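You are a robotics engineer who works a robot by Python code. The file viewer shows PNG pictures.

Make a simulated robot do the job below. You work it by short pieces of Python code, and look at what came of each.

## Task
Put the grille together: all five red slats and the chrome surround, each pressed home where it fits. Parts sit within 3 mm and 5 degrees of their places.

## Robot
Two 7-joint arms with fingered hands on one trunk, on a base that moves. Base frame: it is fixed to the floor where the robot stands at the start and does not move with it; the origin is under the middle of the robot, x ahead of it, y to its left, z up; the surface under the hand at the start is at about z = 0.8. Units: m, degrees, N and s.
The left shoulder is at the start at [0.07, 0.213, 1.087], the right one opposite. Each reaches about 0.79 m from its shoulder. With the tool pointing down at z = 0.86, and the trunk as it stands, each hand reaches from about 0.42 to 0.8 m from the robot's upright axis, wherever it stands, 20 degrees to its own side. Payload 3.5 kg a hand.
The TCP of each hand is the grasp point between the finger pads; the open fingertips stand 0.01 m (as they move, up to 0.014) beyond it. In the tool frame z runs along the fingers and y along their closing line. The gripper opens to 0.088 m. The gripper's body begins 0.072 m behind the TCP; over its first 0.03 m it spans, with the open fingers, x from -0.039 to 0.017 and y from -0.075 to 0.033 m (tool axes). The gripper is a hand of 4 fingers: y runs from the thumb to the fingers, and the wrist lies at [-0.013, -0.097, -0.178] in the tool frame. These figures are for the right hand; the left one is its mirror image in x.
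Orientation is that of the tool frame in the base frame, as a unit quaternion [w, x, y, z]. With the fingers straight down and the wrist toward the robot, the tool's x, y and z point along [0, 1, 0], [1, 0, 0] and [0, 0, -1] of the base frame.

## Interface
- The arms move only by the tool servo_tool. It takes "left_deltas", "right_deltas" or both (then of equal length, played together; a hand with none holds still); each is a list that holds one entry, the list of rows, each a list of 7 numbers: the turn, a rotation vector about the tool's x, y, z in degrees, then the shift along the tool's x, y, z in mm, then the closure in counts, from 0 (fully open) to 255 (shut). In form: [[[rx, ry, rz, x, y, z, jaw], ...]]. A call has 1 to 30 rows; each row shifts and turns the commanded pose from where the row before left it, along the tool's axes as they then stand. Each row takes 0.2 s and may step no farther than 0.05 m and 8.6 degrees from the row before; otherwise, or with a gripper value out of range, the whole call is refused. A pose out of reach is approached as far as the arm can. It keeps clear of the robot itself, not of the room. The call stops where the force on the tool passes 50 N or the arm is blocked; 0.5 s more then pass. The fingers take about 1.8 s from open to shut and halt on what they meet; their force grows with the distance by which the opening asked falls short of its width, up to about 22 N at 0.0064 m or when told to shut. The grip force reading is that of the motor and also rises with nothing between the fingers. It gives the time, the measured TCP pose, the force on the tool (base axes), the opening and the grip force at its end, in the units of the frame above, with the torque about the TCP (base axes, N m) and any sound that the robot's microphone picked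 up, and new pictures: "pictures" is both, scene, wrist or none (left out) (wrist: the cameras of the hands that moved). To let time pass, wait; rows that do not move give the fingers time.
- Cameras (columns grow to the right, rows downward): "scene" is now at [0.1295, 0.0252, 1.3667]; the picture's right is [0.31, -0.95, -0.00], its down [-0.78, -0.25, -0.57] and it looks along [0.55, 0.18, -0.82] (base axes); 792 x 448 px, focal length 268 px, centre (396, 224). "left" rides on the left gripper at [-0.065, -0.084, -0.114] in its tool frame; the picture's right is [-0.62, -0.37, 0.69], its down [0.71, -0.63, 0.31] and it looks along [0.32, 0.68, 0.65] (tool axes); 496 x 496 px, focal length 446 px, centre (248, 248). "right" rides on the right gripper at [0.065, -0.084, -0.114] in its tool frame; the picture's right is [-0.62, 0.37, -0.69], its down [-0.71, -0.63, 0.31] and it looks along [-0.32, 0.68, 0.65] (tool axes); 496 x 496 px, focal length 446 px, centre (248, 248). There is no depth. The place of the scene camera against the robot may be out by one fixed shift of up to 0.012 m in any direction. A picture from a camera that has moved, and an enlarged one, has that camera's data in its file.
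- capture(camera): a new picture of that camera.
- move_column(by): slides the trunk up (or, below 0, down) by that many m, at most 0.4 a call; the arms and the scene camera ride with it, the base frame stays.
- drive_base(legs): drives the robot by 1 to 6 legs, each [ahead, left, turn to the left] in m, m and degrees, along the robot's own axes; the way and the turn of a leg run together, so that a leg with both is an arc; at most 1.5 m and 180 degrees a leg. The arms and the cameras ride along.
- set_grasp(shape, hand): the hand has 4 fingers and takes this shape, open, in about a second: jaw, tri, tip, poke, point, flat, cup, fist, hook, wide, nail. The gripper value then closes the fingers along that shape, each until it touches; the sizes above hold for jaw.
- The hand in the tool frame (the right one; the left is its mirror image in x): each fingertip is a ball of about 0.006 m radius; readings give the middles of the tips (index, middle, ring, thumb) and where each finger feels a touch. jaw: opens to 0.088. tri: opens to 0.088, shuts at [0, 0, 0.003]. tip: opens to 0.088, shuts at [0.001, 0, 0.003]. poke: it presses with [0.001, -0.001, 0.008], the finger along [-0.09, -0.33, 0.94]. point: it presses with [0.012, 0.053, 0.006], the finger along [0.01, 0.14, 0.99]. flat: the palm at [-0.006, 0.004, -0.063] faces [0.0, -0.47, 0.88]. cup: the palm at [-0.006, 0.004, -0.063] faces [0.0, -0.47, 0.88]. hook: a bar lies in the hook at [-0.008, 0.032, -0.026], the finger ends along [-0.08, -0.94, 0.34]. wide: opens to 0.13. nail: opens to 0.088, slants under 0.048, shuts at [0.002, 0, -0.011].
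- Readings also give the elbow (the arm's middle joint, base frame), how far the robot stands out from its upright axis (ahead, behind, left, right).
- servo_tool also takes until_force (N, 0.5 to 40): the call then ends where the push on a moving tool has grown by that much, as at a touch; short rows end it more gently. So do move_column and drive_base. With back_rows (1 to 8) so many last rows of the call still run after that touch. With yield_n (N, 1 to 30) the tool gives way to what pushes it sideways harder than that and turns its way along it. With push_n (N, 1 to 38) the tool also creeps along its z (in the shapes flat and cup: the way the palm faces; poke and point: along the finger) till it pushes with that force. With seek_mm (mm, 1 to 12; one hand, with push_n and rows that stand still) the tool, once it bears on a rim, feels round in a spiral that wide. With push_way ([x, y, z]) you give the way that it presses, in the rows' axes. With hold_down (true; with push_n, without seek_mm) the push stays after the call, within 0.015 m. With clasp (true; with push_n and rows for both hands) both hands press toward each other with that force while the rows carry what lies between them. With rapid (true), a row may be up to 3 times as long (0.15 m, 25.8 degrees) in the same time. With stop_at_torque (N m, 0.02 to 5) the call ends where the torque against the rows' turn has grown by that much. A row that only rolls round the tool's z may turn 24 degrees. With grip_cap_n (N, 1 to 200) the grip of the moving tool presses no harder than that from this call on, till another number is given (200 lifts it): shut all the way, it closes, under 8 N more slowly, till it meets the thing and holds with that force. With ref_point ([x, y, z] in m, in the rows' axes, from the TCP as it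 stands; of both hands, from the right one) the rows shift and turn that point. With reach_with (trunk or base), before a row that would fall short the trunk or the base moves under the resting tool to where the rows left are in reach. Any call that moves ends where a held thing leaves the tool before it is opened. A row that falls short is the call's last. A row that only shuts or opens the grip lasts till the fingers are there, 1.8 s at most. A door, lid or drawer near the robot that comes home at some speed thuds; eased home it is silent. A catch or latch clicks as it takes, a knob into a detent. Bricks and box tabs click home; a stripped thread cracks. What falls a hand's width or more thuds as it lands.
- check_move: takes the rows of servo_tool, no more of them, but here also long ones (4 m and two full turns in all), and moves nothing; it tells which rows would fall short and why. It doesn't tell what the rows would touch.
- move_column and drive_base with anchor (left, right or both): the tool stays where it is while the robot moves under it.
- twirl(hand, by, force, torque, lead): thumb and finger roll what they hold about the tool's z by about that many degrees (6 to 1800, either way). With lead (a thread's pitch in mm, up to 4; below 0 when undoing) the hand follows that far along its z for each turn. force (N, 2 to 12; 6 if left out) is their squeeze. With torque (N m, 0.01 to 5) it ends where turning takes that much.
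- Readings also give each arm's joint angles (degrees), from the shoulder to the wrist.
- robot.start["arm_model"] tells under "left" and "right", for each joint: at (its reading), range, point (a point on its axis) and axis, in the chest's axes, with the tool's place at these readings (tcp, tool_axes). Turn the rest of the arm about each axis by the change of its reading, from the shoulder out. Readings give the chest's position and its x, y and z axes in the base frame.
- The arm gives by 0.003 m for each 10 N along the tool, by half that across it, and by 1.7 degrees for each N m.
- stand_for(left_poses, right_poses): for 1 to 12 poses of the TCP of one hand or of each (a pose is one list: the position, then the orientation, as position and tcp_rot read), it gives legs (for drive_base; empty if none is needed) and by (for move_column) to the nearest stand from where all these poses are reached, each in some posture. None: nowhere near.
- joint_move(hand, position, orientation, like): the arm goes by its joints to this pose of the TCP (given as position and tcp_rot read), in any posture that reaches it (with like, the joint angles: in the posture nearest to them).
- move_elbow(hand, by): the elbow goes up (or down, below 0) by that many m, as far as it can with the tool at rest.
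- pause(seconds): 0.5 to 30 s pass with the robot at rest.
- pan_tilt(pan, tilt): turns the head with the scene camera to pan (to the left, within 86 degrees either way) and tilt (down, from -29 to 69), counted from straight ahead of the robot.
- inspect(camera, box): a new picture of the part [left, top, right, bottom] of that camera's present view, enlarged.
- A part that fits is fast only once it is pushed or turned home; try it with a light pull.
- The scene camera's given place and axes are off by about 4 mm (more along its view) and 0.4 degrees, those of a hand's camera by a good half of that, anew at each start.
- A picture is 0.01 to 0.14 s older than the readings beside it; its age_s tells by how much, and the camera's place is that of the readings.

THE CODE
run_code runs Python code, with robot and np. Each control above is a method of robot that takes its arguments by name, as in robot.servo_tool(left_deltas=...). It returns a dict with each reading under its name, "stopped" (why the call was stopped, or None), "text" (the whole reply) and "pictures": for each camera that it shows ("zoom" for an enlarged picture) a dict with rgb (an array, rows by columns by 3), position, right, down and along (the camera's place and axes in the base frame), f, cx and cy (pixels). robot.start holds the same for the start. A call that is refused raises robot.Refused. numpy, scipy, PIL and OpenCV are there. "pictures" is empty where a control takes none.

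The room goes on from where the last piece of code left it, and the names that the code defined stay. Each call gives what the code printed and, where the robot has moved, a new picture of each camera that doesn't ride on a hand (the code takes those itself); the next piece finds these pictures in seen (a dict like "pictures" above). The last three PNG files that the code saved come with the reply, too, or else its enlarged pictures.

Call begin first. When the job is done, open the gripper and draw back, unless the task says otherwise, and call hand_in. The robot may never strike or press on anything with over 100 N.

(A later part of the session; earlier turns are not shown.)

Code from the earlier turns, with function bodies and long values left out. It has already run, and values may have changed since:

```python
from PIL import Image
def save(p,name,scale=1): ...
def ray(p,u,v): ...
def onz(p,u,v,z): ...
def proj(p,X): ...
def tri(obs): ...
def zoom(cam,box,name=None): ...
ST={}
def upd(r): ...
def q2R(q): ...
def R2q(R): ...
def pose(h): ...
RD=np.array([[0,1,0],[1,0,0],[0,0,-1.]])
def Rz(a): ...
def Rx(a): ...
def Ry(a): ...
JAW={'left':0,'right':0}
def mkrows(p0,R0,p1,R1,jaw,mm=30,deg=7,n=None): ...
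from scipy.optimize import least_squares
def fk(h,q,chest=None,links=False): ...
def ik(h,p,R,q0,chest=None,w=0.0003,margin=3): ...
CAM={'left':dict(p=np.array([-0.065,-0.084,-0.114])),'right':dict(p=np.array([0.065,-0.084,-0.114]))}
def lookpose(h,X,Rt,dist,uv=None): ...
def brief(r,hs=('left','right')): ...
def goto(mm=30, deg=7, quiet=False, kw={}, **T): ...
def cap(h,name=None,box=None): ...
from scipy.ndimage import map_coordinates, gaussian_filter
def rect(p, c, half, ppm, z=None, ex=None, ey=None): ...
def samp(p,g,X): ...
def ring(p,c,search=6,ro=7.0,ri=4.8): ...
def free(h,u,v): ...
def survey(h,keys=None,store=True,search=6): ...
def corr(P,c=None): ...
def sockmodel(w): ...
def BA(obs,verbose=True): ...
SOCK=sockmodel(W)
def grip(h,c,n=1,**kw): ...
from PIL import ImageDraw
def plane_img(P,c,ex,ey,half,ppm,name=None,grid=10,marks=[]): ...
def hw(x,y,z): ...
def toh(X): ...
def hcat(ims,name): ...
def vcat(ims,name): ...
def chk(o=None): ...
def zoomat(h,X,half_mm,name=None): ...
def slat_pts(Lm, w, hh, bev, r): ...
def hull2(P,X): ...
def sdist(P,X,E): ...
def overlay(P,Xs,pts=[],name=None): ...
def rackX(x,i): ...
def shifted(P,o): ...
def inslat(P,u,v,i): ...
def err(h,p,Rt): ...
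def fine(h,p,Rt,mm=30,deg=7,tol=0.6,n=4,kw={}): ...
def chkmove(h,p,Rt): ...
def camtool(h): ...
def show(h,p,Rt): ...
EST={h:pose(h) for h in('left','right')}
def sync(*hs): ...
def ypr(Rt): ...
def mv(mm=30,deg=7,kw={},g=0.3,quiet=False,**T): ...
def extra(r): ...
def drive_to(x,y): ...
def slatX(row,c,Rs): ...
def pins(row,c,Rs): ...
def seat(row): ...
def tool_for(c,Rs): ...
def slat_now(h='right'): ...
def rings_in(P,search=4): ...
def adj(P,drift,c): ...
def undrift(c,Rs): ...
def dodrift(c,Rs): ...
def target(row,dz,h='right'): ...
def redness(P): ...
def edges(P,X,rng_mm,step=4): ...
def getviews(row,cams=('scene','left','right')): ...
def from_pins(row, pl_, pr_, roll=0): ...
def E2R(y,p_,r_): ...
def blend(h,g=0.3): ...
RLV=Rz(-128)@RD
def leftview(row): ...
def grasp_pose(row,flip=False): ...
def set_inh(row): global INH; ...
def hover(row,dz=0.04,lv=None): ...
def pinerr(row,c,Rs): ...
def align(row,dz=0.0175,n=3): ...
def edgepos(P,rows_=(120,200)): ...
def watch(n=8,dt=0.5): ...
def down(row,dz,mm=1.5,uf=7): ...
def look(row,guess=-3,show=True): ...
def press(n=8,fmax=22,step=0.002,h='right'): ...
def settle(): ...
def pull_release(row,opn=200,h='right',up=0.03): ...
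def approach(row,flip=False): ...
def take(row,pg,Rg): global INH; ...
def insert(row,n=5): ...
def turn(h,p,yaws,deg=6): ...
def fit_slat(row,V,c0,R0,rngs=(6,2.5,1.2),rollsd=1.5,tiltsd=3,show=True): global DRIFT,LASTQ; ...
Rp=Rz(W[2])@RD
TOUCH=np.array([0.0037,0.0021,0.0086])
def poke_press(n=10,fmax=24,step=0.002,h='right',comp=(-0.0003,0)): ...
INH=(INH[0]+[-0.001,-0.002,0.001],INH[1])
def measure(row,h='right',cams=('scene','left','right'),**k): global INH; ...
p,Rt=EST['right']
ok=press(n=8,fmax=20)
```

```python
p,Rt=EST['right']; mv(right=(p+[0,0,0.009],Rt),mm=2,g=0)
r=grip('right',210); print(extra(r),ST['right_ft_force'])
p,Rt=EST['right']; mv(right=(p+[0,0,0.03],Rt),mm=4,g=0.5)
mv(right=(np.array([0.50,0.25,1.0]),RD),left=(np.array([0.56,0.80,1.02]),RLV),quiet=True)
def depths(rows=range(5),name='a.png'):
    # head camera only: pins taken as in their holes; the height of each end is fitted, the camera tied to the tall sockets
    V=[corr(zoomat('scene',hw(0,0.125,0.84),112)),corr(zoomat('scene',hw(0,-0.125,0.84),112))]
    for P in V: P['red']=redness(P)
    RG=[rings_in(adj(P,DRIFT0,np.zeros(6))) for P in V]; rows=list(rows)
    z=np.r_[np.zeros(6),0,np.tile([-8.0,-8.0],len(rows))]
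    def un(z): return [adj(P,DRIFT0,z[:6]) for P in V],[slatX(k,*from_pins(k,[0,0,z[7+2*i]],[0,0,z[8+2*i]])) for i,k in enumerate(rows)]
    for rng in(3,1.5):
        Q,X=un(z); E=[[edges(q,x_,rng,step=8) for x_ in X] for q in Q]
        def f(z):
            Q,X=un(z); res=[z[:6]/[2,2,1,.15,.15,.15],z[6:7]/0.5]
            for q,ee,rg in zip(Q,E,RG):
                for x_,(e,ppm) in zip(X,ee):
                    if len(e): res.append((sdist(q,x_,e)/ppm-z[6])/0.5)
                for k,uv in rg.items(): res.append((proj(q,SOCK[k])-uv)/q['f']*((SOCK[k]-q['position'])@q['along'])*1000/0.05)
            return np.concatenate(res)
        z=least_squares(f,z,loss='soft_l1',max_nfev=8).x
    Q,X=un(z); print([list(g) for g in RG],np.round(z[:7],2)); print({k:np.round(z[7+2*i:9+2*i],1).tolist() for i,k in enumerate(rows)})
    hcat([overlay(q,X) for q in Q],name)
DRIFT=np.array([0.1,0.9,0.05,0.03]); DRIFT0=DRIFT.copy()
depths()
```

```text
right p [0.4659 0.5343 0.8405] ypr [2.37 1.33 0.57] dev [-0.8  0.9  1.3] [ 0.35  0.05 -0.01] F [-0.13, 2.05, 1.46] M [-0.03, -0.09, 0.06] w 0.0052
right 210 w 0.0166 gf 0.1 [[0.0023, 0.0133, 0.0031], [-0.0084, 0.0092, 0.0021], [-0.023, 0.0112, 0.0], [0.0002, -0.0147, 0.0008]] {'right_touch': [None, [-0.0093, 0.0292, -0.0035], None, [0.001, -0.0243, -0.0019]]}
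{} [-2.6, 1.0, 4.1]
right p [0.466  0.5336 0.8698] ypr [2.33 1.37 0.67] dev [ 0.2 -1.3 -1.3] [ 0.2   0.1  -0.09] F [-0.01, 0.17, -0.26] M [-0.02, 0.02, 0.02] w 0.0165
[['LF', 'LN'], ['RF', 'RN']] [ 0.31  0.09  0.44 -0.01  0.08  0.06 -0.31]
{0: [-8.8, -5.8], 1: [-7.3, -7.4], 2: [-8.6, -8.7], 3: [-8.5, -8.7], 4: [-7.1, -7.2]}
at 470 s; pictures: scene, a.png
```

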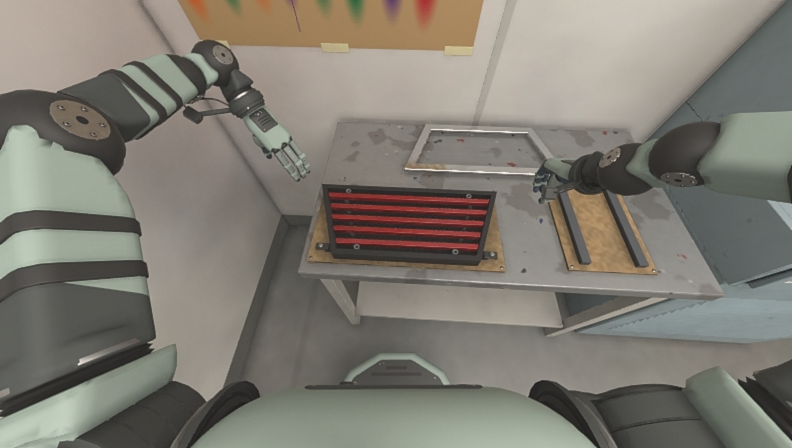

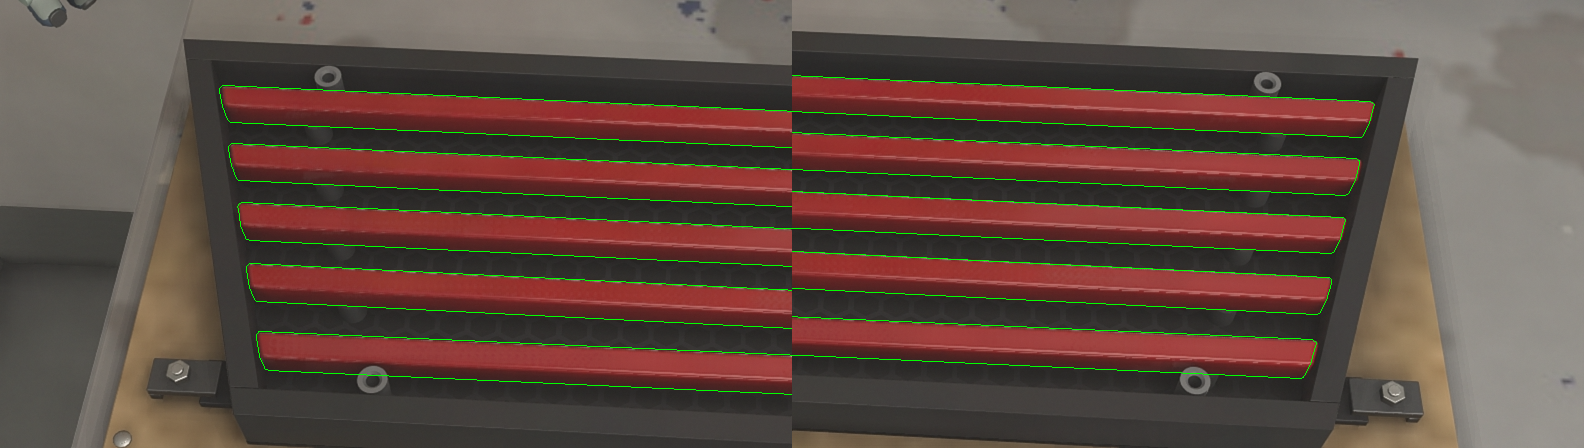

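```python
r=upd(robot.set_grasp(shape='poke',hand='right')); JAW['right']=0; settle()
def poke_at(X,top,fmax=20,n=10,h='right',Rp_=None,xb=-0.001):
    Rq=Rp if Rp_ is None else Rp_
    T_=TOUCH*([1,1,1] if h=='right' else [-1,1,1])
    c_,_=undrift(np.r_[X[:2],top],np.eye(3)); pt=c_+[xb,0,0.003]-Rq@T_
    p0=EST[h][0]
    if p0[2]<pt[2]+0.02: mv(quiet=True,g=0.5,mm=5,**{h:(np.r_[p0[:2],pt[2]+0.022],EST[h][1])})
    mv(quiet=True,g=0.5,**{h:(pt+[0,0,0.022],Rq)})
    mv(quiet=True,g=0.5,mm=6,**{h:(pt+[0,0,0.005],Rq)})
    mv(quiet=True,g=0.3,mm=3,kw=dict(until_force=5),**{h:(pt,Rq)})
    return poke_press(n=n,fmax=fmax,h=h,comp=(-0.00015,0))
ok=poke_at(SOCK['R0'],0.847,fmax=20); print(ok)
```

```text
right p [0.4516 0.3927 0.8567] ypr [-3.49  0.03 -0.11] dev [-0.3 -0.7  0.6] [-0.27  0.07 -0.09] F [0.54, -0.34, 0.31] M [-0.01, 0.02, 0.01] w 0.0
   touch None None
right p [0.4516 0.3927 0.8547] ypr [-3.49  0.03 -0.11] dev [-0.6 -0.2  1.4] [-0.15  0.02 -0.05] F [-0.54, 0.28, 4.43] M [0.02, 0.02, -0.02] w 0.0
   touch [0.0031, 0.0018, 0.0085] [ -74.3 -135.3  847.7]
right p [0.4515 0.3927 0.8527] ypr [-3.49  0.03 -0.11] dev [-0.1  0.6 -0.2] [-0.21  0.11 -0.02] F [1.59, -0.98, 5.48] M [0.01, 0.0, 0.0] w 0.0
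   touch [0.0048, 0.0003, 0.009] [ -74.9 -132.3  843.1]
right p [0.4513 0.3927 0.8507] ypr [-3.49  0.03 -0.11] dev [-1.7 -0.2  1.1] [-0.14  0.2   0.04] F [-5.08, 0.78, 6.02] M [0.03, 0.01, 0.02] w 0.0
   touch [0.0051, -0.0008, 0.0057] [ -78.2 -132.9  846.5]
right p [0.4512 0.3927 0.8487] ypr [-3.49  0.03 -0.11] dev [-4.2  0.2  1.9] [-0.19  0.34  0.01] F [-8.2, 0.5, 8.19] M [0.01, 0.03, 0.01] w 0.0
  stop: None {'heard': 'snap'}
   touch [0.005, 0.0019, 0.0072] [ -77.1 -133.3  843.3]
True
at 486 s; pictures: scene
```

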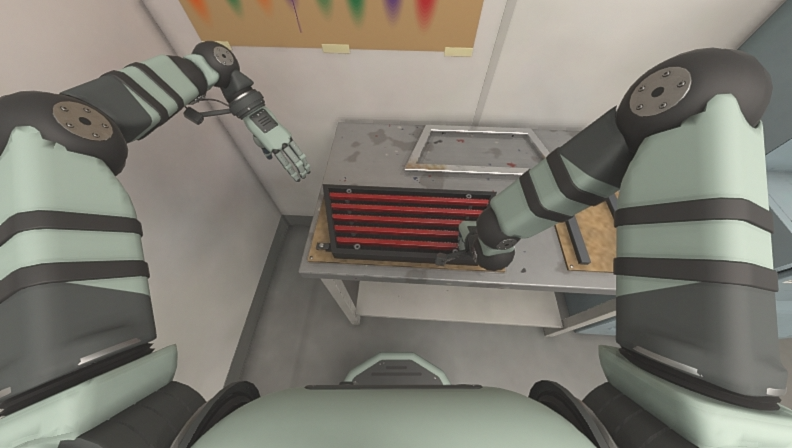

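```python
p,Rt=EST['right']; mv(right=(p+[0,0,0.03],Rt),mm=4,g=0.5)
mv(right=(np.array([0.50,0.25,1.0]),RD),left=(leftview(2)+[-0.05,0,0.02],RLV),quiet=True)
DONE=[0,1,2,3,4]
V=[corr(P) for P in (zoomat('scene',hw(0,0.125,0.84),112),zoomat('scene',hw(0,-0.125,0.84),112),cap('left'))]
hcat([overlay(adj(P,DRIFT,np.zeros(6)),[slatX(k,*seat(k)) for k in range(5)]) for P in V[2:]],'b.png')
mv(left=(np.array([0.56,0.80,1.02]),RLV),quiet=True)
depths()
```

```text
right p [0.451  0.3928 0.8782] ypr [-3.51  0.06 -0.18] dev [-0.2  0.3 -0.9] [-0.14  0.06 -0.04] F [0.06, -0.05, 0.05] M [0.02, -0.01, -0.01] w 0.0
[['LF', 'LN'], ['RF', 'RN']] [ 0.97 -0.82 -0.14 -0.12  0.02  0.07 -0.27]
{0: [-7.5, -7.7], 1: [-7.8, -8.0], 2: [-9.1, -9.1], 3: [-9.0, -9.1], 4: [-7.7, -7.9]}
at 493 s; pictures: scene, b.png, a.png
```

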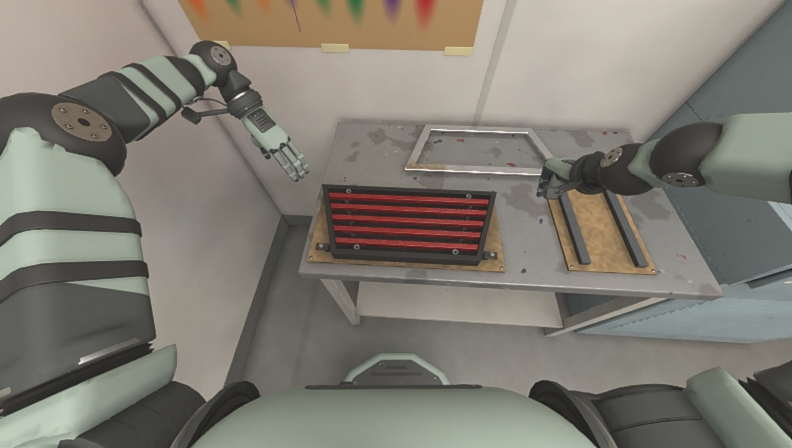

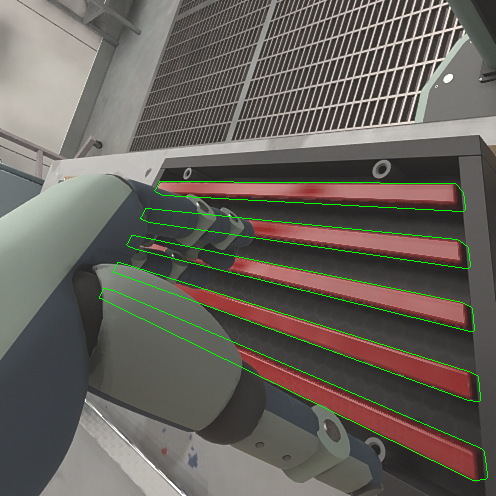

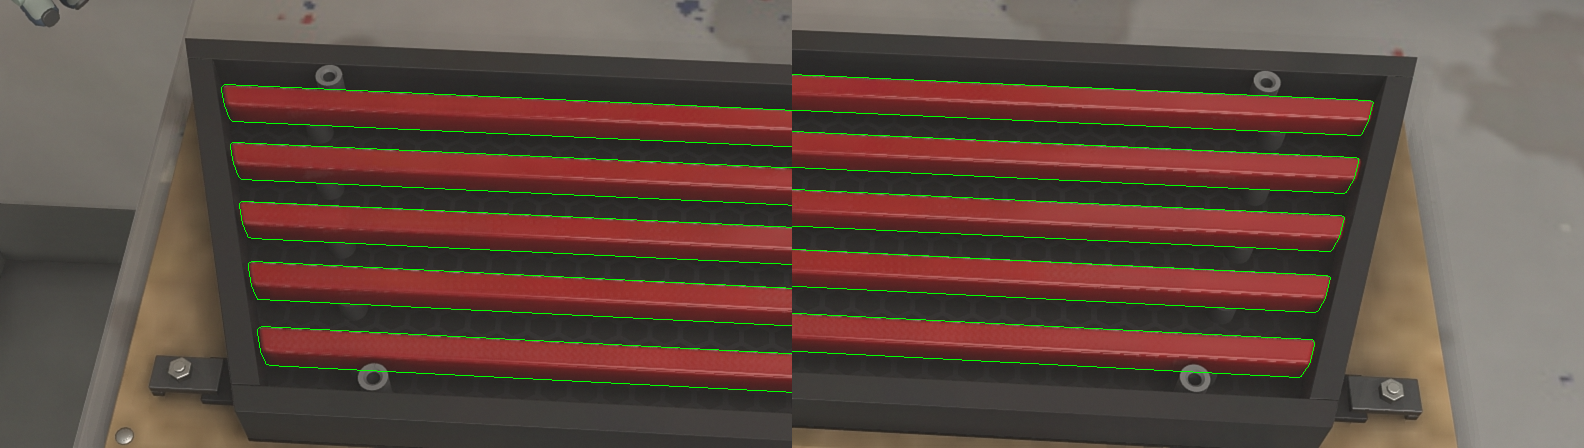

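```python
def edges(P,X,rng_mm,step=4,minc=12):
    hh=hull2(P,X)
    if hh is None: return np.zeros((0,2)),1
    H,uv=hh; V=uv[H.vertices]; V=np.vstack([V,V[:1]]); sl=np.r_[0,np.cumsum(np.linalg.norm(np.diff(V,axis=0),axis=1))]
    t=np.arange(0,sl[-1],step); Pn=np.c_[np.interp(t,sl,V[:,0]),np.interp(t,sl,V[:,1])]
    Hh,Wd=P['red'].shape
    Pn=Pn[(Pn[:,0]>5)&(Pn[:,0]<Wd-5)&(Pn[:,1]>5)&(Pn[:,1]<Hh-5)]
    if len(Pn)==0: return np.zeros((0,2)),1
    N=H.equations[(Pn@H.equations[:,:2].T+H.equations[:,2]).argmax(1),:2]
    ppm=P['f']/max(0.15,np.median((X-P['position'])@P['along']))/1000
    rg=max(2.5,rng_mm*ppm); s=np.arange(-rg-3,rg+3.01,0.25)
    S=Pn[:,None,:]+N[:,None,:]*s[None,:,None]-0.5
    v=map_coordinates(P['red'],[S[...,1],S[...,0]],order=1,mode='nearest'); out=[]
    for i in range(len(Pn)):
        w=v[i]; lw=np.log(np.maximum(w,0)+8); d=lw[:-20]-lw[20:]; k=np.argmax(d*(w[20:]<12))
        ins,outv=w[k],w[k+20]
        if ins-outv<minc or outv>12: continue
        th=(ins+outv)/2; kk=np.where((w[k:k+20]>th)&(w[k+1:k+21]<=th))[0]
        if len(kk)==0: continue
        j=k+kk[-1]; se=s[j]+0.25*(w[j]-th)/(w[j]-w[j+1])
        if abs(se)<rg: out.append(Pn[i]+N[i]*se)
    return np.array(out).reshape(-1,2),ppm
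VV=[]
for yaw,pit,X in[(-90,15,hw(0,0.13,0.84)),(-20,5,hw(0,0.13,0.84))]:
    Rl=Rz(yaw)@Ry(pit)@RD; lv=lookpose('left',X,Rl,0.33,(385,190)); print(lv,lv+Rl@CAM['left']['p']-X,chkmove('left',lv,Rl)[:40])
    mv(left=(lv,Rl),quiet=True); VV.append(corr(zoomat('left',X,105)))
hcat([overlay(adj(P,DRIFT,np.zeros(6)),[slatX(k,*seat(k)) for k in range(5)]) for P in VV],'b.png')
```

```text
[0.5958 0.7346 1.0112] [-0.0117  0.1301  0.303 ] every row is in reach
left fingertips at
[0.4602 0.7427 0.9949] [-0.1739  0.0508  0.2758] every row is in reach
left fingertips at
at 499 s; pictures: scene, b.png
```

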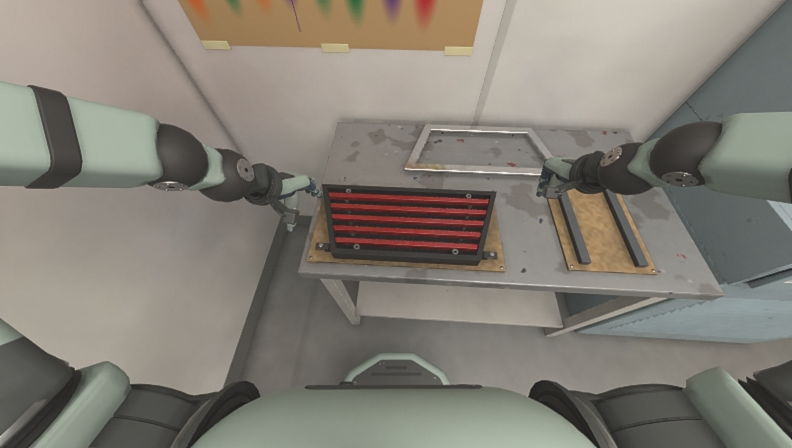

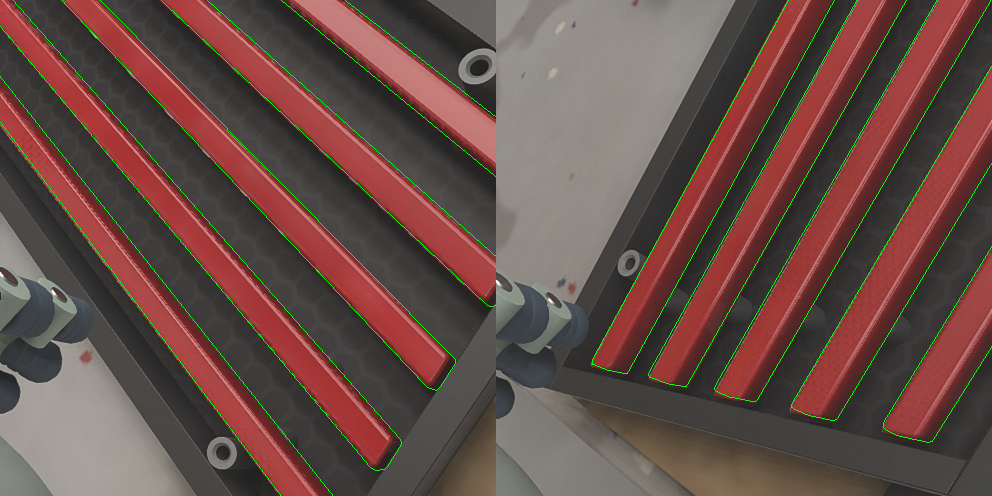

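```python
def fit_all(V):
    for P in V: P['red']=redness(P)
    RG=[rings_in(adj(P,DRIFT,np.zeros(6))) for P in V]; nv=len(V)
    z=np.r_[np.tile([-8.6,-8.6,0.0],5),np.zeros(7*nv)]
    def un(z):
        X=[]
        for k in range(5):
            zl,zr,ro=z[3*k:3*k+3]; dx=-np.radians(ro)*4.3   # leans about the middle of the pin
            X.append(slatX(k,*from_pins(k,[dx,0,zl],[dx,0,zr],ro)))
        return [adj(P,DRIFT,z[15+7*j:21+7*j]) for j,P in enumerate(V)],X
    for rng in(2.5,1.2):
        Q,X=un(z); E=[[edges(q,x_,rng,step=9) for x_ in X] for q in Q]
        def f(z):
            Q,X=un(z); res=[z[15:]/np.tile([1.2,1.2,1,.15,.15,.15,.5],nv)]
            for j,(q,ee,rg) in enumerate(zip(Q,E,RG)):
                for x_,(e,ppm) in zip(X,ee):
                    if len(e): res.append((sdist(q,x_,e)/ppm-z[21+7*j])/0.5)
                for k,uv in rg.items(): res.append((proj(q,SOCK[k])-uv)/q['f']*((SOCK[k]-q['position'])@q['along'])*1000/0.05)
            return np.concatenate(res)
        s=least_squares(f,z,loss='soft_l1',max_nfev=6); z=s.x
    print([list(g) for g in RG],np.median(abs(s.fun))); print('zL zR lean\n',np.round(z[:15].reshape(5,3),2))
fit_all(VV+[corr(zoomat('scene',hw(0,0.125,0.84),112)),corr(zoomat('scene',hw(0,-0.125,0.84),112))])
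Image.fromarray(VV[0]['rgb']).save('a.png')
```

```text
[['LF'], ['LF'], ['LF', 'LN'], ['RF', 'RN']] 0.524544787157526
zL zR lean
 [[-8.53 -8.53  0.08]
 [-8.54 -8.54  0.09]
 [-8.78 -8.73 -0.15]
 [-8.8  -8.73 -0.14]
 [-8.36 -8.43  0.13]]
at 499 s; pictures: a.png
```

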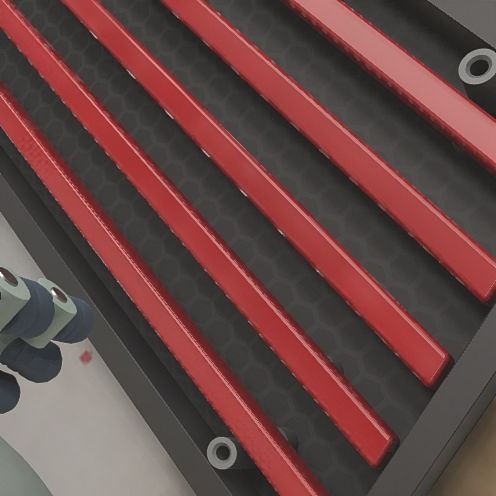

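```python
import inspect as _i
def fit_all(V):
    for P in V: P['red']=redness(P)
    RG=[rings_in(adj(P,DRIFT,np.zeros(6))) for P in V]; nv=len(V)
    z=np.zeros(15+7*nv)
    def un(z):
        X=[]
        for k in range(5):
            zl,zr,ro=z[3*k:3*k+3]; dx=-np.radians(ro)*4.3
            X.append(slatX(k,*from_pins(k,[dx,0,zl-8.6],[dx,0,zr-8.6],ro)))
        return [adj(P,DRIFT,z[15+7*j:21+7*j]) for j,P in enumerate(V)],X
    for rng in(2.5,1.2):
        Q,X=un(z); E=[[edges(q,x_,rng,step=9) for x_ in X] for q in Q]
        def f(z):
            Q,X=un(z); res=[z[15:]/np.tile([1.2,1.2,1,.15,.15,.15,.5],nv)]
            for j,(q,ee,rg) in enumerate(zip(Q,E,RG)):
                for x_,(e,ppm) in zip(X,ee):
                    if len(e): res.append((sdist(q,x_,e)/ppm-z[21+7*j])/0.5)
                for k,uv in rg.items(): res.append((proj(q,SOCK[k])-uv)/q['f']*((SOCK[k]-q['position'])@q['along'])*1000/0.1)
            return np.concatenate(res)
        for it in range(4):
            r0=f(z); J=np.stack([(f(z+np.eye(len(z))[i]*0.02)-r0)/0.02 for i in range(len(z))],1); w=(1+r0**2)**-0.25
            z=z-np.linalg.lstsq(J*w[:,None],r0*w,rcond=None)[0]
    print([list(g) for g in RG],np.median(abs(f(z)))); print('above home L, R (mm), lean (deg)\n',np.round(z[:15].reshape(5,3),2))
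VA=VV+[corr(zoomat('scene',hw(0,0.125,0.84),112)),corr(zoomat('scene',hw(0,-0.125,0.84),112))]
fit_all(VA)
```

```text
[['LF'], ['LF'], ['LF', 'LN'], ['RF', 'RN']] 0.10959205186572213
above home L, R (mm), lean (deg)
 [[ 0.96  1.01  1.51]
 [ 0.68  0.73  1.64]
 [ 0.34  0.38 -0.96]
 [ 0.42  0.43 -1.16]
 [ 1.15  1.23  1.31]]
at 499 s; pictures: 1530_zoom.png, 1532_zoom.png
```

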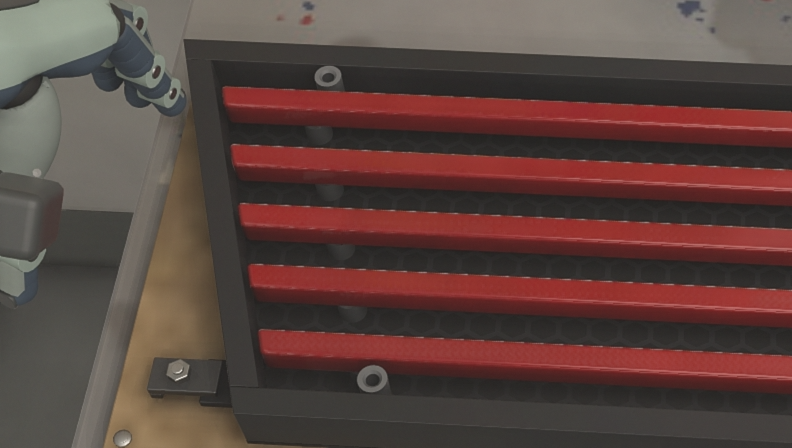

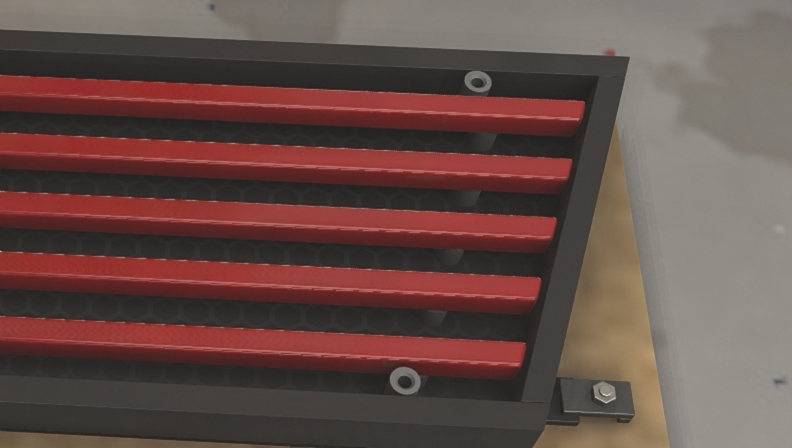

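```python
r=upd(robot.set_grasp(shape='jaw',hand='right')); JAW['right']=0
mv(left=(np.array([0.52,0.78,1.0]),RD),right=(np.array([0.52,0.32,1.0]),RD),quiet=True)
drive_to(0.08,0.27)
r=upd(robot.move_column(by=-0.06)); settle(); sync()
upd(robot.pan_tilt(pan=0,tilt=45)); settle()
Rl=Rz(-10)@Ry(-12)@RD; Rr=Rz(10)@Ry(-12)@RD
pl=lookpose('left',[0.78,0.46,0.815],Rl,0.32,(380,200)); pr=lookpose('right',[0.76,0.09,0.815],Rr,0.32,(116,200)); print(pl,pr)
mv(left=(pl,Rl),right=(pr,Rr))
FV=[corr(cap('left','a.png')),corr(cap('right','b.png')),corr(zoomat('scene',[0.84,0.27,0.82],165,'c.png'))]
```

```text
base [0.0821, 0.2625, 0.0] None {} [0.583  0.4877 1.0007] [0.5782 0.0296 1.0008]
[0.6519 0.5298 0.927 ] [0.6312 0.0211 0.9263]
left p [0.6519 0.5293 0.9271] ypr [ -9.94 -12.04  -0.05] dev [-0.1 -1.8  0.6] [-0.18 -0.12  0.18] F [-0.52, 0.12, -0.59] M [0.05, 0.0, 0.0] w 0.0878
right p [0.6319 0.0215 0.9263] ypr [  9.95 -11.97  -0.05] dev [ 2.2  1.3 -0. ] [-0.17  0.07 -0.21] F [-0.07, -0.19, 0.0] M [0.02, 0.01, -0.01] w 0.0872
at 510 s; pictures: scene, a.png, b.png, c.png
```

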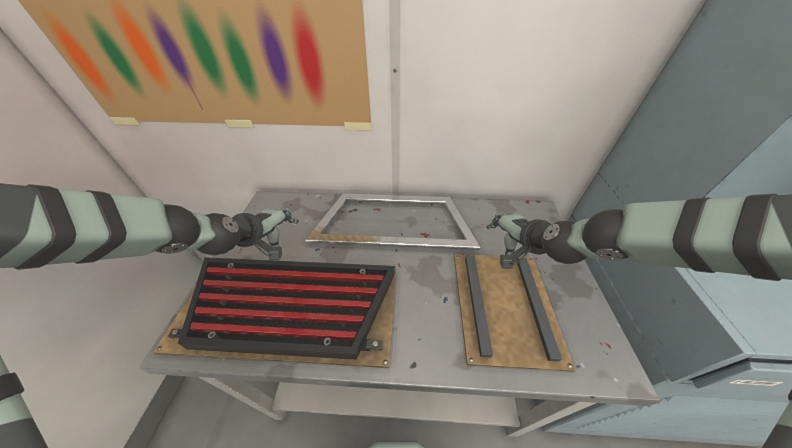

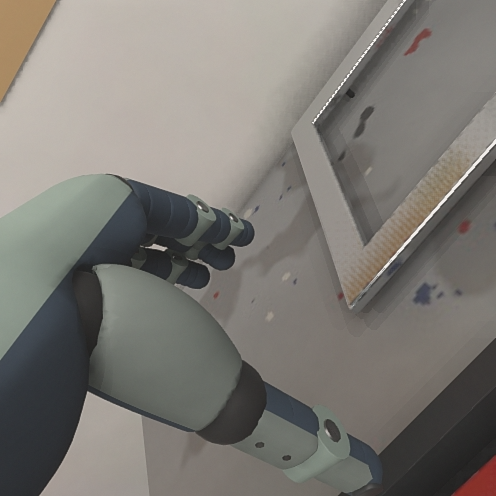

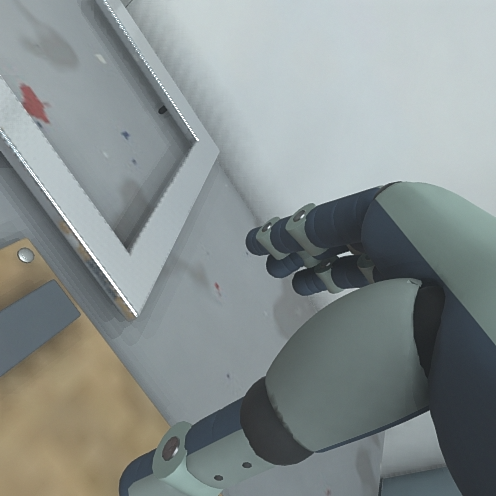

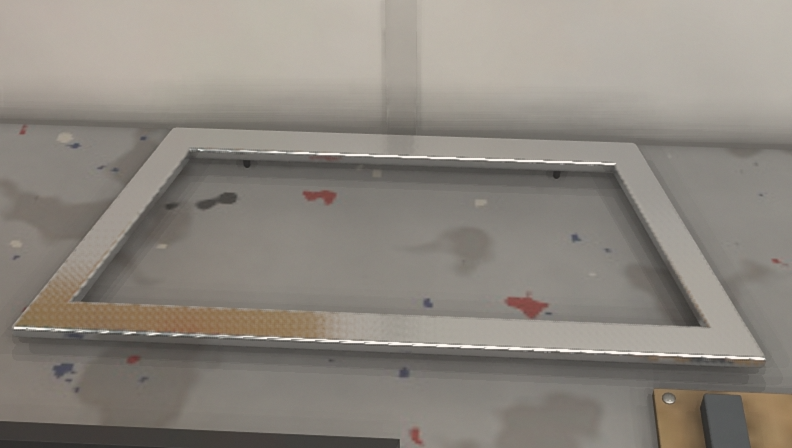

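```python
a1=corr(cap('left',None,[310,220,410,320])); a2=corr(cap('right',None,[80,230,180,330]))
b1=corr(cap('left',None,[280,70,380,170])); b2=corr(cap('right',None,[140,90,240,190]))
def big(P,s=1.6): return Image.fromarray(P['rgb']).resize((int(P['rgb'].shape[1]*s),int(P['rgb'].shape[0]*s)),Image.LANCZOS)
hcat([big(a1,1),big(a2,1)],'a.png'); hcat([big(b1,1),big(b2,1)],'b.png')
```

```text
at 510 s; pictures: a.png, b.png
```

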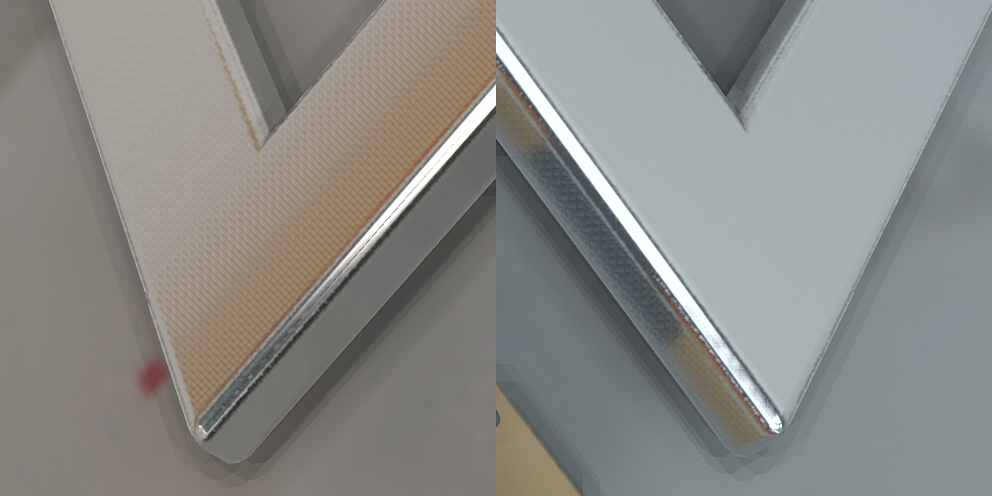

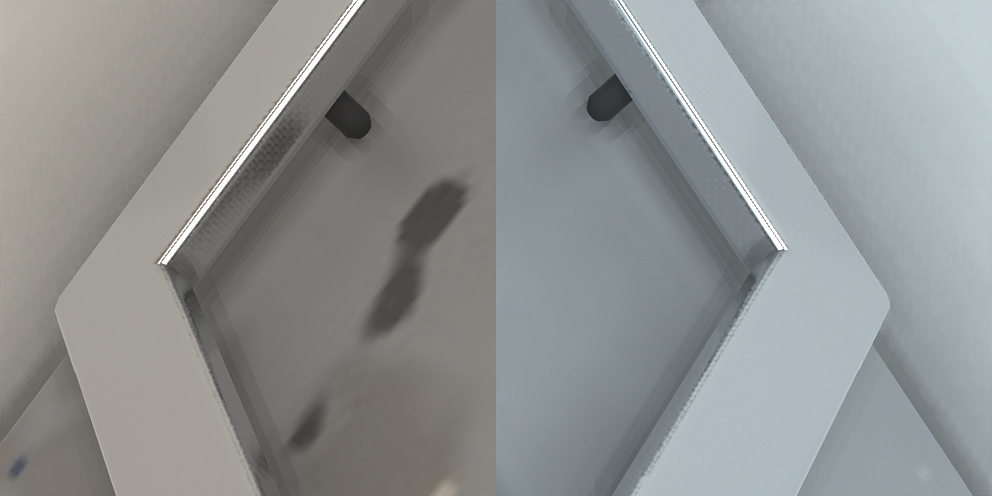

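```python
S=FV[2]
for n,o in dict(wideL=[(a1,201,432),(S,13,327)],wideR=[(a2,781-496,428),(S,765,359)],inL=[(a1,261,150),(S,71,302)],inR=[(a2,748-496,131),(S,711,327)],
    farinL=[(b1,161,264),(S,189,151)],farinR=[(b2,786-496,250),(S,616,165)],pinL=[(b1,357,124),(S,247,163)],pinR=[(b2,601-496,107),(S,556,174)]).items(): print(n,*tri(o))
print('thick', onz(a1,201,432,0.82), [onz(a1,235,463,z) for z in(0.81,0.812)])
ims=[plane_img(P,c_,None,None,(75,135),3.0) for P,c_ in((FV[0],[0.84,0.47,0.821]),(S,[0.84,0.47,0.821]),(S,[0.83,0.09,0.821]),(FV[1],[0.83,0.09,0.821]))]
hcat(ims,'a.png')
```

```text
wideL [0.7375 0.528  0.8216] [np.float64(0.8), np.float64(0.8)]
wideR [0.7091 0.0254 0.8198] [np.float64(0.2), np.float64(0.2)]
inL [0.7661 0.4959 0.816 ] [np.float64(0.2), np.float64(0.2)]
inR [0.7381 0.0554 0.8186] [np.float64(0.0), np.float64(0.0)]
farinL [0.9218 0.4325 0.8214] [np.float64(0.2), np.float64(0.2)]
farinR [0.9014 0.0986 0.8226] [np.float64(0.2), np.float64(0.2)]
pinL [0.9284 0.3889 0.8017] [np.float64(1.2), np.float64(1.2)]
pinR [0.9155 0.1421 0.8007] [np.float64(0.3), np.float64(0.3)]
thick [0.738 0.528 0.82 ] [array([0.7397, 0.5297, 0.81  ]), array([0.7378, 0.5293, 0.812 ])]
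at 510 s; pictures: a.png
```

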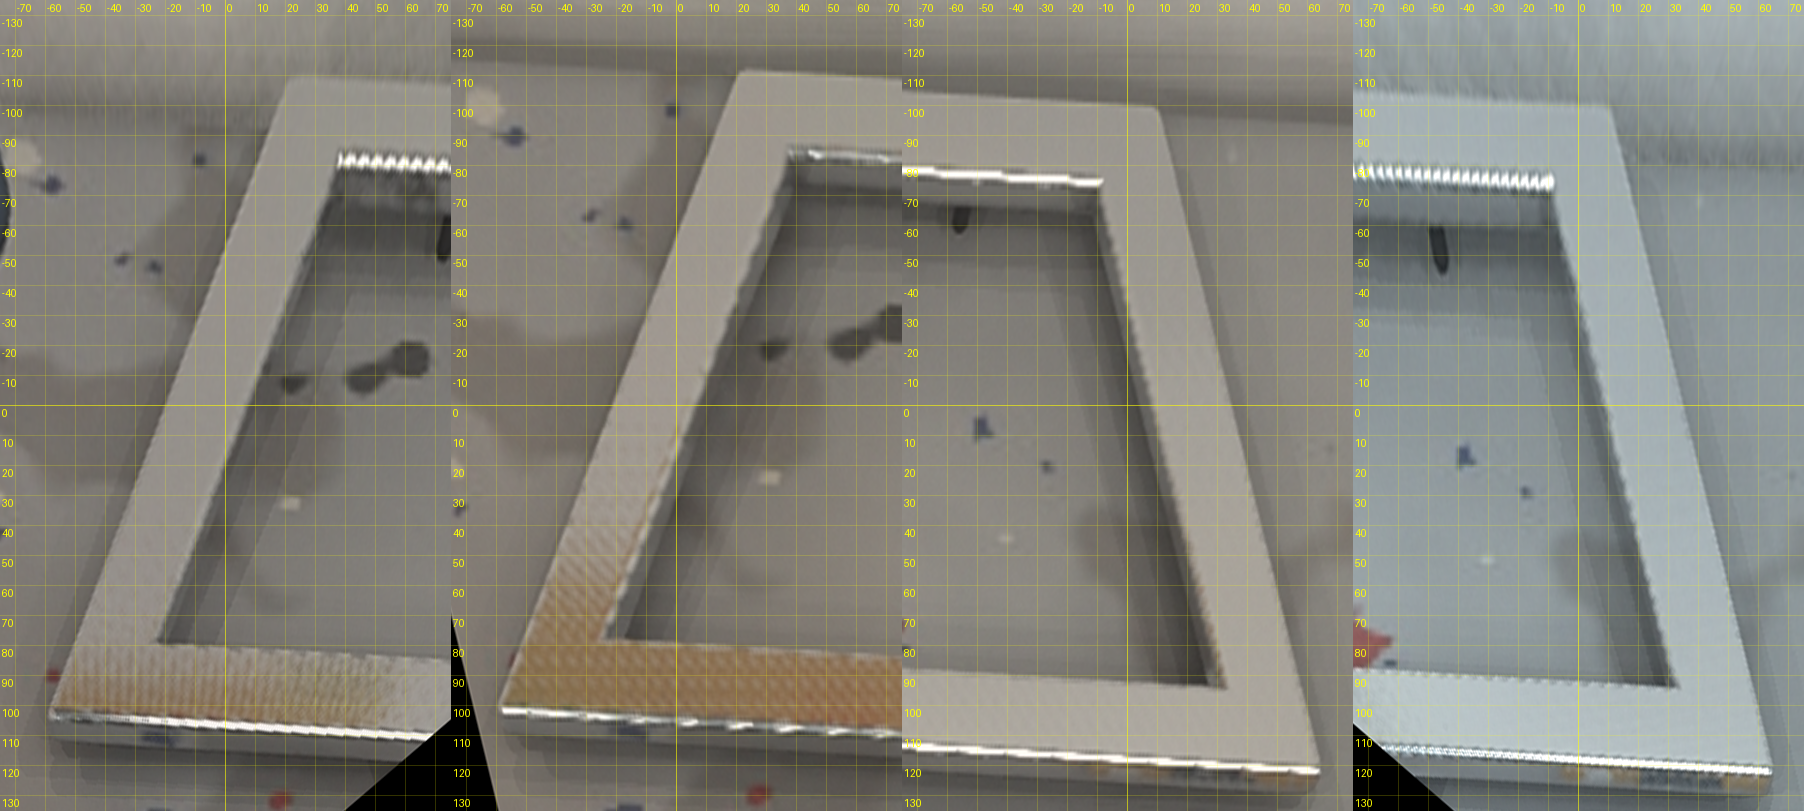

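```python
H2=corr(cap('scene'))
print('rack bars',[onz(H2,u,v,0.825) for u,v in[(471,258),(486,353),(524,258),(553,357)]])
FC=np.array([0.832,0.2705,0.8112]); FYAW=-3.25; FT=0.010
mv(left=(np.array([0.52,0.62,1.0]),RD),right=(np.array([0.62,0.15,0.93]),RD),quiet=True)
grip('right',128)
Rg=Rz(FYAW+4.5)@Ry(5)@RD
barc=FC+Rz(FYAW)@np.array([-0.0955,0,FT/2])
pg=barc-Rg@np.array([-0.004,-0.001,0.003]); print(pg,chkmove('right',pg,Rg))
mv(right=(pg+[0,0,0.05],Rg),g=0.5)
mv(right=(pg+[0,0,0.016],Rg),mm=10,g=0.5)
mv(right=(pg+[0,0,0.004],Rg),mm=5,g=0.5,kw=dict(until_force=4))
mv(right=(pg,Rg),mm=5,kw=dict(until_force=4))
print(ST['right_joint angles'])
Rl=Rz(-50)@Ry(-20)@RD; pl=lookpose('left',barc+[0.05,0,0.0],Rl,0.36,(380,160)); print(pl,chkmove('left',pl,Rl)[:60])
cap('right','a.png');
```

```text
rack bars [array([0.6673, 0.0608, 0.825 ]), array([0.4216, 0.0786, 0.825 ]), array([ 0.6665, -0.083 ,  0.825 ]), array([ 0.4132, -0.057 ,  0.825 ])]
right 128 w 0.0438 gf 0.1 [[0.0051, 0.0273, 0.0037], [-0.009, 0.028, 0.003], [-0.0225, 0.0276, -0.0001], [-0.0006, -0.0283, 0.0026]] {}
[0.7378 0.2799 0.8191] every row is in reach
right fingertips at the last pose, as now bent (base frame): [[0.763, 0.286, 0.813], [0.764, 0.272, 0.813], [0.765, 0.258, 0.816], [0.708, 0.28, 0.818]]
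right p [0.7375 0.2794 0.8684] ypr [ 1.28  5.09 -0.09] dev [-0.7 -1.  -1.4] [-0.18  0.17  0.08] F [-0.15, -0.25, -0.51] M [0.02, 0.03, 0.02] w 0.044
right p [0.7378 0.2797 0.8347] ypr [ 1.31  5.07 -0.1 ] dev [-0.1 -0.5 -0.8] [-0.19  0.13  0.13] F [0.21, 0.46, -0.14] M [-0.01, -0.02, -0.01] w 0.044
right p [0.7382 0.2797 0.8228] ypr [ 1.31  5.08 -0.11] dev [ 0.7 -0.4 -0.6] [-0.21  0.15  0.14] F [0.21, -0.16, -0.04] M [-0.03, 0.0, -0.02] w 0.044
right p [0.7378 0.2799 0.8194] ypr [1.29 4.9  0.09] dev [-0.  -0.2  1. ] [ 0.3  -0.32  0.12] F [-0.03, 0.6, 0.07] M [-0.01, -0.01, 0.02] w 0.044
[101.9, -17.4, 26.1, 46.1, 31.2, -17.9, -5.3]
[0.7104 0.4697 0.9114] every row is in reach
left fingertips at the last pose, as n
at 522 s; pictures: scene, a.png
```

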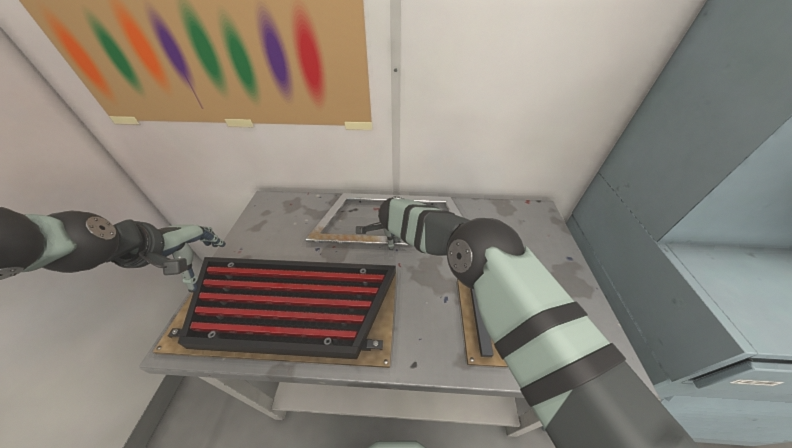

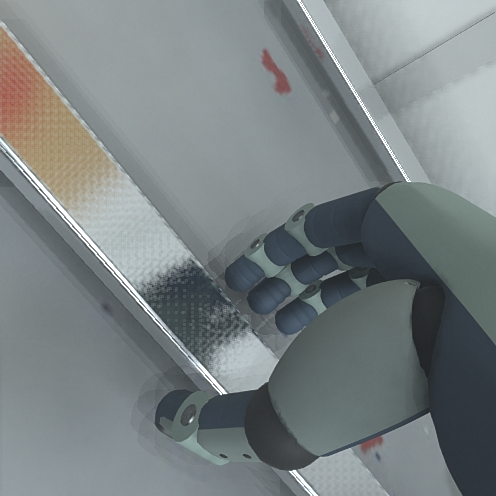

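```python
Rl=Rz(-55)@Ry(-25)@RD; pl=lookpose('left',barc+[0.05,0,0.0],Rl,0.50,(380,160)); print(pl,chkmove('left',pl,Rl)[:60])
mv(left=(pl,Rl),quiet=True)
r=grip('right',255); r=upd(robot.pause(seconds=1.5)); print(r['right_mean force'],ST['right_moment'],ST['right_grip_width'],ST['right_grip_force'],ST['right_fingertips'],r.get('right_touch'))
def frame_lines(c,Rf):
    # frame axes: +x toward the wide side; origin in the middle of the underside
    out=[]
    for z in(FT,):
        o=np.array([[.1095,.2525,z],[.1095,-.2525,z],[-.1095,-.1845,z],[-.1095,.1845,z]]); i_=np.array([[.0815,.2205,z],[.0815,-.2205,z],[-.0815,-.1685,z],[-.0815,.1685,z]])
        out+=[o@Rf.T+c,i_@Rf.T+c]
    return out
def fover(P,c,Rf,name=None):
    I=Image.fromarray(np.asarray(P['rgb']).astype(np.uint8)); d=ImageDraw.Draw(I)
    for Lp in frame_lines(c,Rf):
        for k in range(4):
            X=Lp[k]+(Lp[(k+1)%4]-Lp[k])*np.linspace(0,1,40)[:,None]; X=X[(X-P['position'])@P['along']>0.03]
            if len(X)>1: d.line([tuple(v) for v in np.clip(proj(P,X)-0.5,-9000,9000)],fill=(0,255,0))
    if name: I.save(name)
    return I
G0=corr(zoomat('left',barc+[0,0,0.01],45))
hcat([fover(corr(cap('right')),FC,Rz(FYAW+180)),fover(corr(cap('left')),FC,Rz(FYAW+180)),Image.fromarray(G0['rgb'])],'a.png')
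mv(right=(pg+[0,0,0.008],Rg),mm=2,g=0); r=upd(robot.pause(seconds=1.5)); print(r['right_mean force'],ST['right_moment'],ST['right_grip_width'],ST['right_fingertips'],r.get('right_touch'))
hcat([fover(corr(cap('right')),FC+[0,0,0.008],Rz(FYAW+180)),fover(corr(cap('left')),FC+[0,0,0.008],Rz(FYAW+180)),Image.fromarray(zoomat('left',barc+[0,0,0.01],45)['rgb'])],'b.png')
```

```text
[0.6502 0.587  0.9504] every row is in reach
left fingertips at the last pose, as n
right 255 w 0.0183 gf 21.6 [[0.0063, 0.0141, 0.0035], [-0.0092, 0.0138, 0.0027], [-0.0232, 0.012, -0.0007], [0.0013, -0.0209, 0.0029]] {'right_touch': [[0.0053, 0.0106, 0.0022], [-0.0076, 0.0098, 0.0023], [-0.023, 0.0079, 0.0005], [-0.0003, -0.0179, 0.0013]]}
[0.39, 0.24, -0.01] [0.04, -0.02, -0.01] 0.0182 21.7 [[0.0063, 0.0141, 0.0035], [-0.0092, 0.0138, 0.0027], [-0.0232, 0.012, -0.0007], [0.0013, -0.0209, 0.0029]] [[0.0065, 0.0113, 0.0032], [-0.0074, 0.0107, 0.0026], [-0.0228, 0.008, 0.0008], [0.0006, -0.0178, 0.0023]]
right p [0.7378 0.2799 0.8271] ypr [ 1.25  5.   -0.  ] dev [-1.  -0.   0.4] [ 0.22 -0.03 -0.23] F [0.22, -0.07, -1.18] M [0.03, 0.08, 0.01] w 0.018
[0.08, -0.1, -1.75] [0.07, 0.1, 0.01] 0.018 [[0.0063, 0.0141, 0.0035], [-0.0092, 0.0138, 0.0027], [-0.0234, 0.0123, -0.0002], [0.0011, -0.0209, 0.0021]] [[0.0061, 0.0114, 0.0031], [-0.008, 0.0097, 0.0028], [-0.0227, 0.0099, 0.0011], [0.0, -0.0167, 0.0022]]
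at 531 s; pictures: scene, a.png, b.png
```

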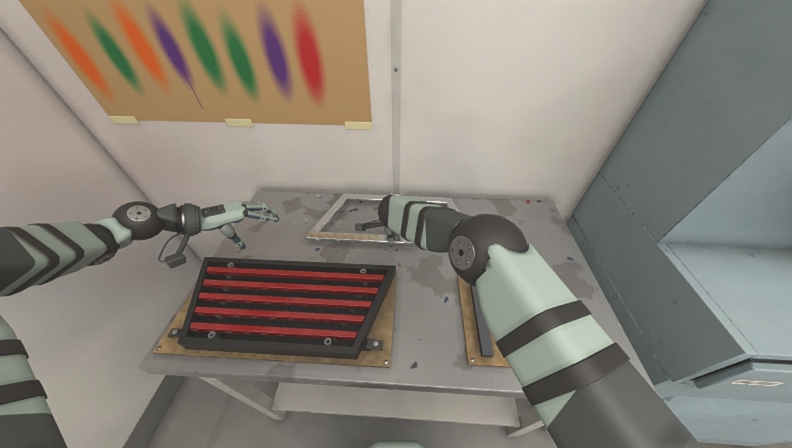

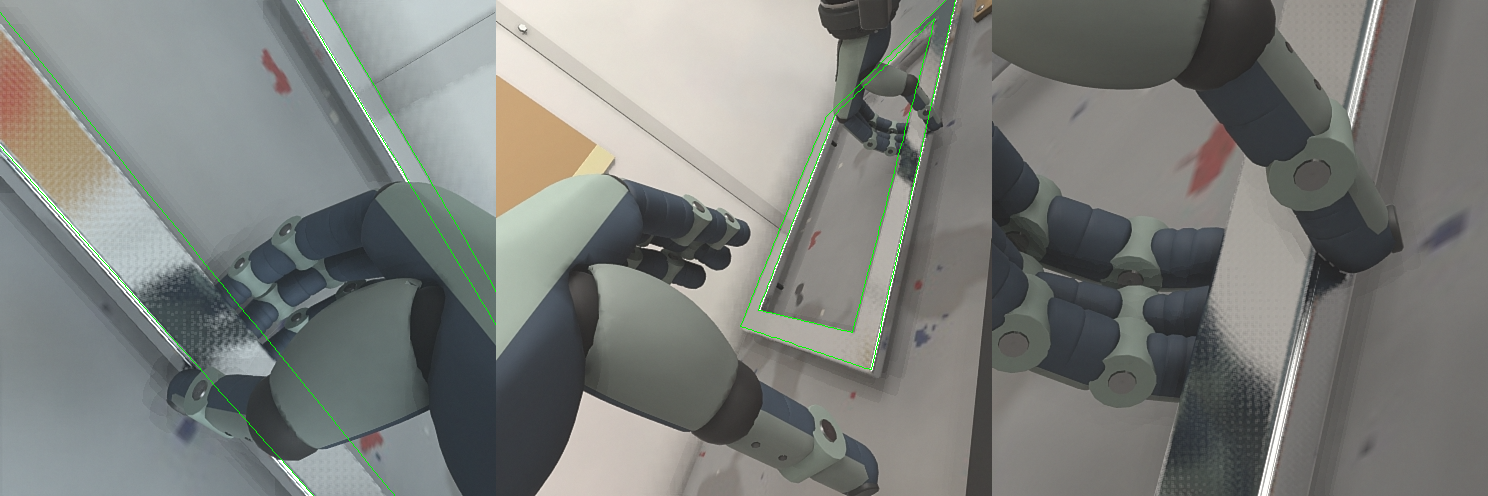

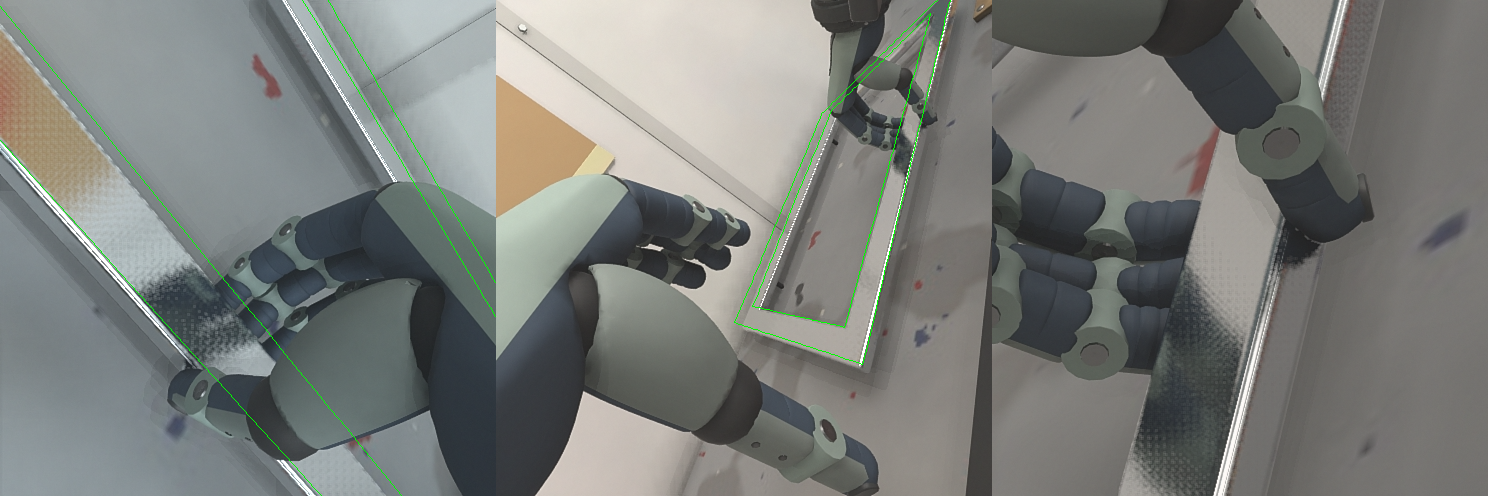

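```python
def farline(P=None):
    # column where the far bar's bright inner edge crosses row 40 of the right camera
    P=P or cap('right'); g=np.asarray(P['rgb']).astype(float).mean(2)[36:45].mean(0); return int(np.argmax(g[200:420])+200)
for dz in(0.014,0.022,0.030):
    mv(right=(pg+[0,0,dz],Rg),mm=2,g=0,quiet=True); f0=farline(); r=upd(robot.pause(seconds=2))
    print(dz,r['right_mean force'],ST['right_moment'],ST['right_grip_width'],f0,farline(),r.get('right_touch'))
hcat([fover(corr(cap('right')),FC+[0,0,dz],Rz(FYAW+180)),fover(corr(cap('left')),FC+[0,0,dz],Rz(FYAW+180)),Image.fromarray(zoomat('left',barc+[0,0,dz+0.005],45)['rgb'])],'b.png')
```

```text
0.014 [0.07, 0.04, -1.89] [0.02, 0.17, 0.0] 0.018 299 300 [[0.0066, 0.0112, 0.0027], [-0.0081, 0.0095, 0.0027], [-0.0224, 0.0097, -0.0005], [-0.0005, -0.0167, 0.0028]]
0.022 [-0.08, -0.15, -1.91] [0.04, 0.13, -0.02] 0.0176 290 289 [[0.005, 0.0128, 0.004], [-0.0083, 0.0101, 0.0035], [-0.0215, 0.0095, -0.0003], [-0.0001, -0.0168, 0.0022]]
0.03 [0.05, -0.05, -1.86] [0.05, 0.17, 0.01] 0.0174 287 286 [[0.0084, 0.0117, 0.004], [-0.0087, 0.0104, 0.0028], [-0.022, 0.0101, -0.0002], [0.0003, -0.0172, 0.0016]]
at 542 s; pictures: scene, b.png
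```

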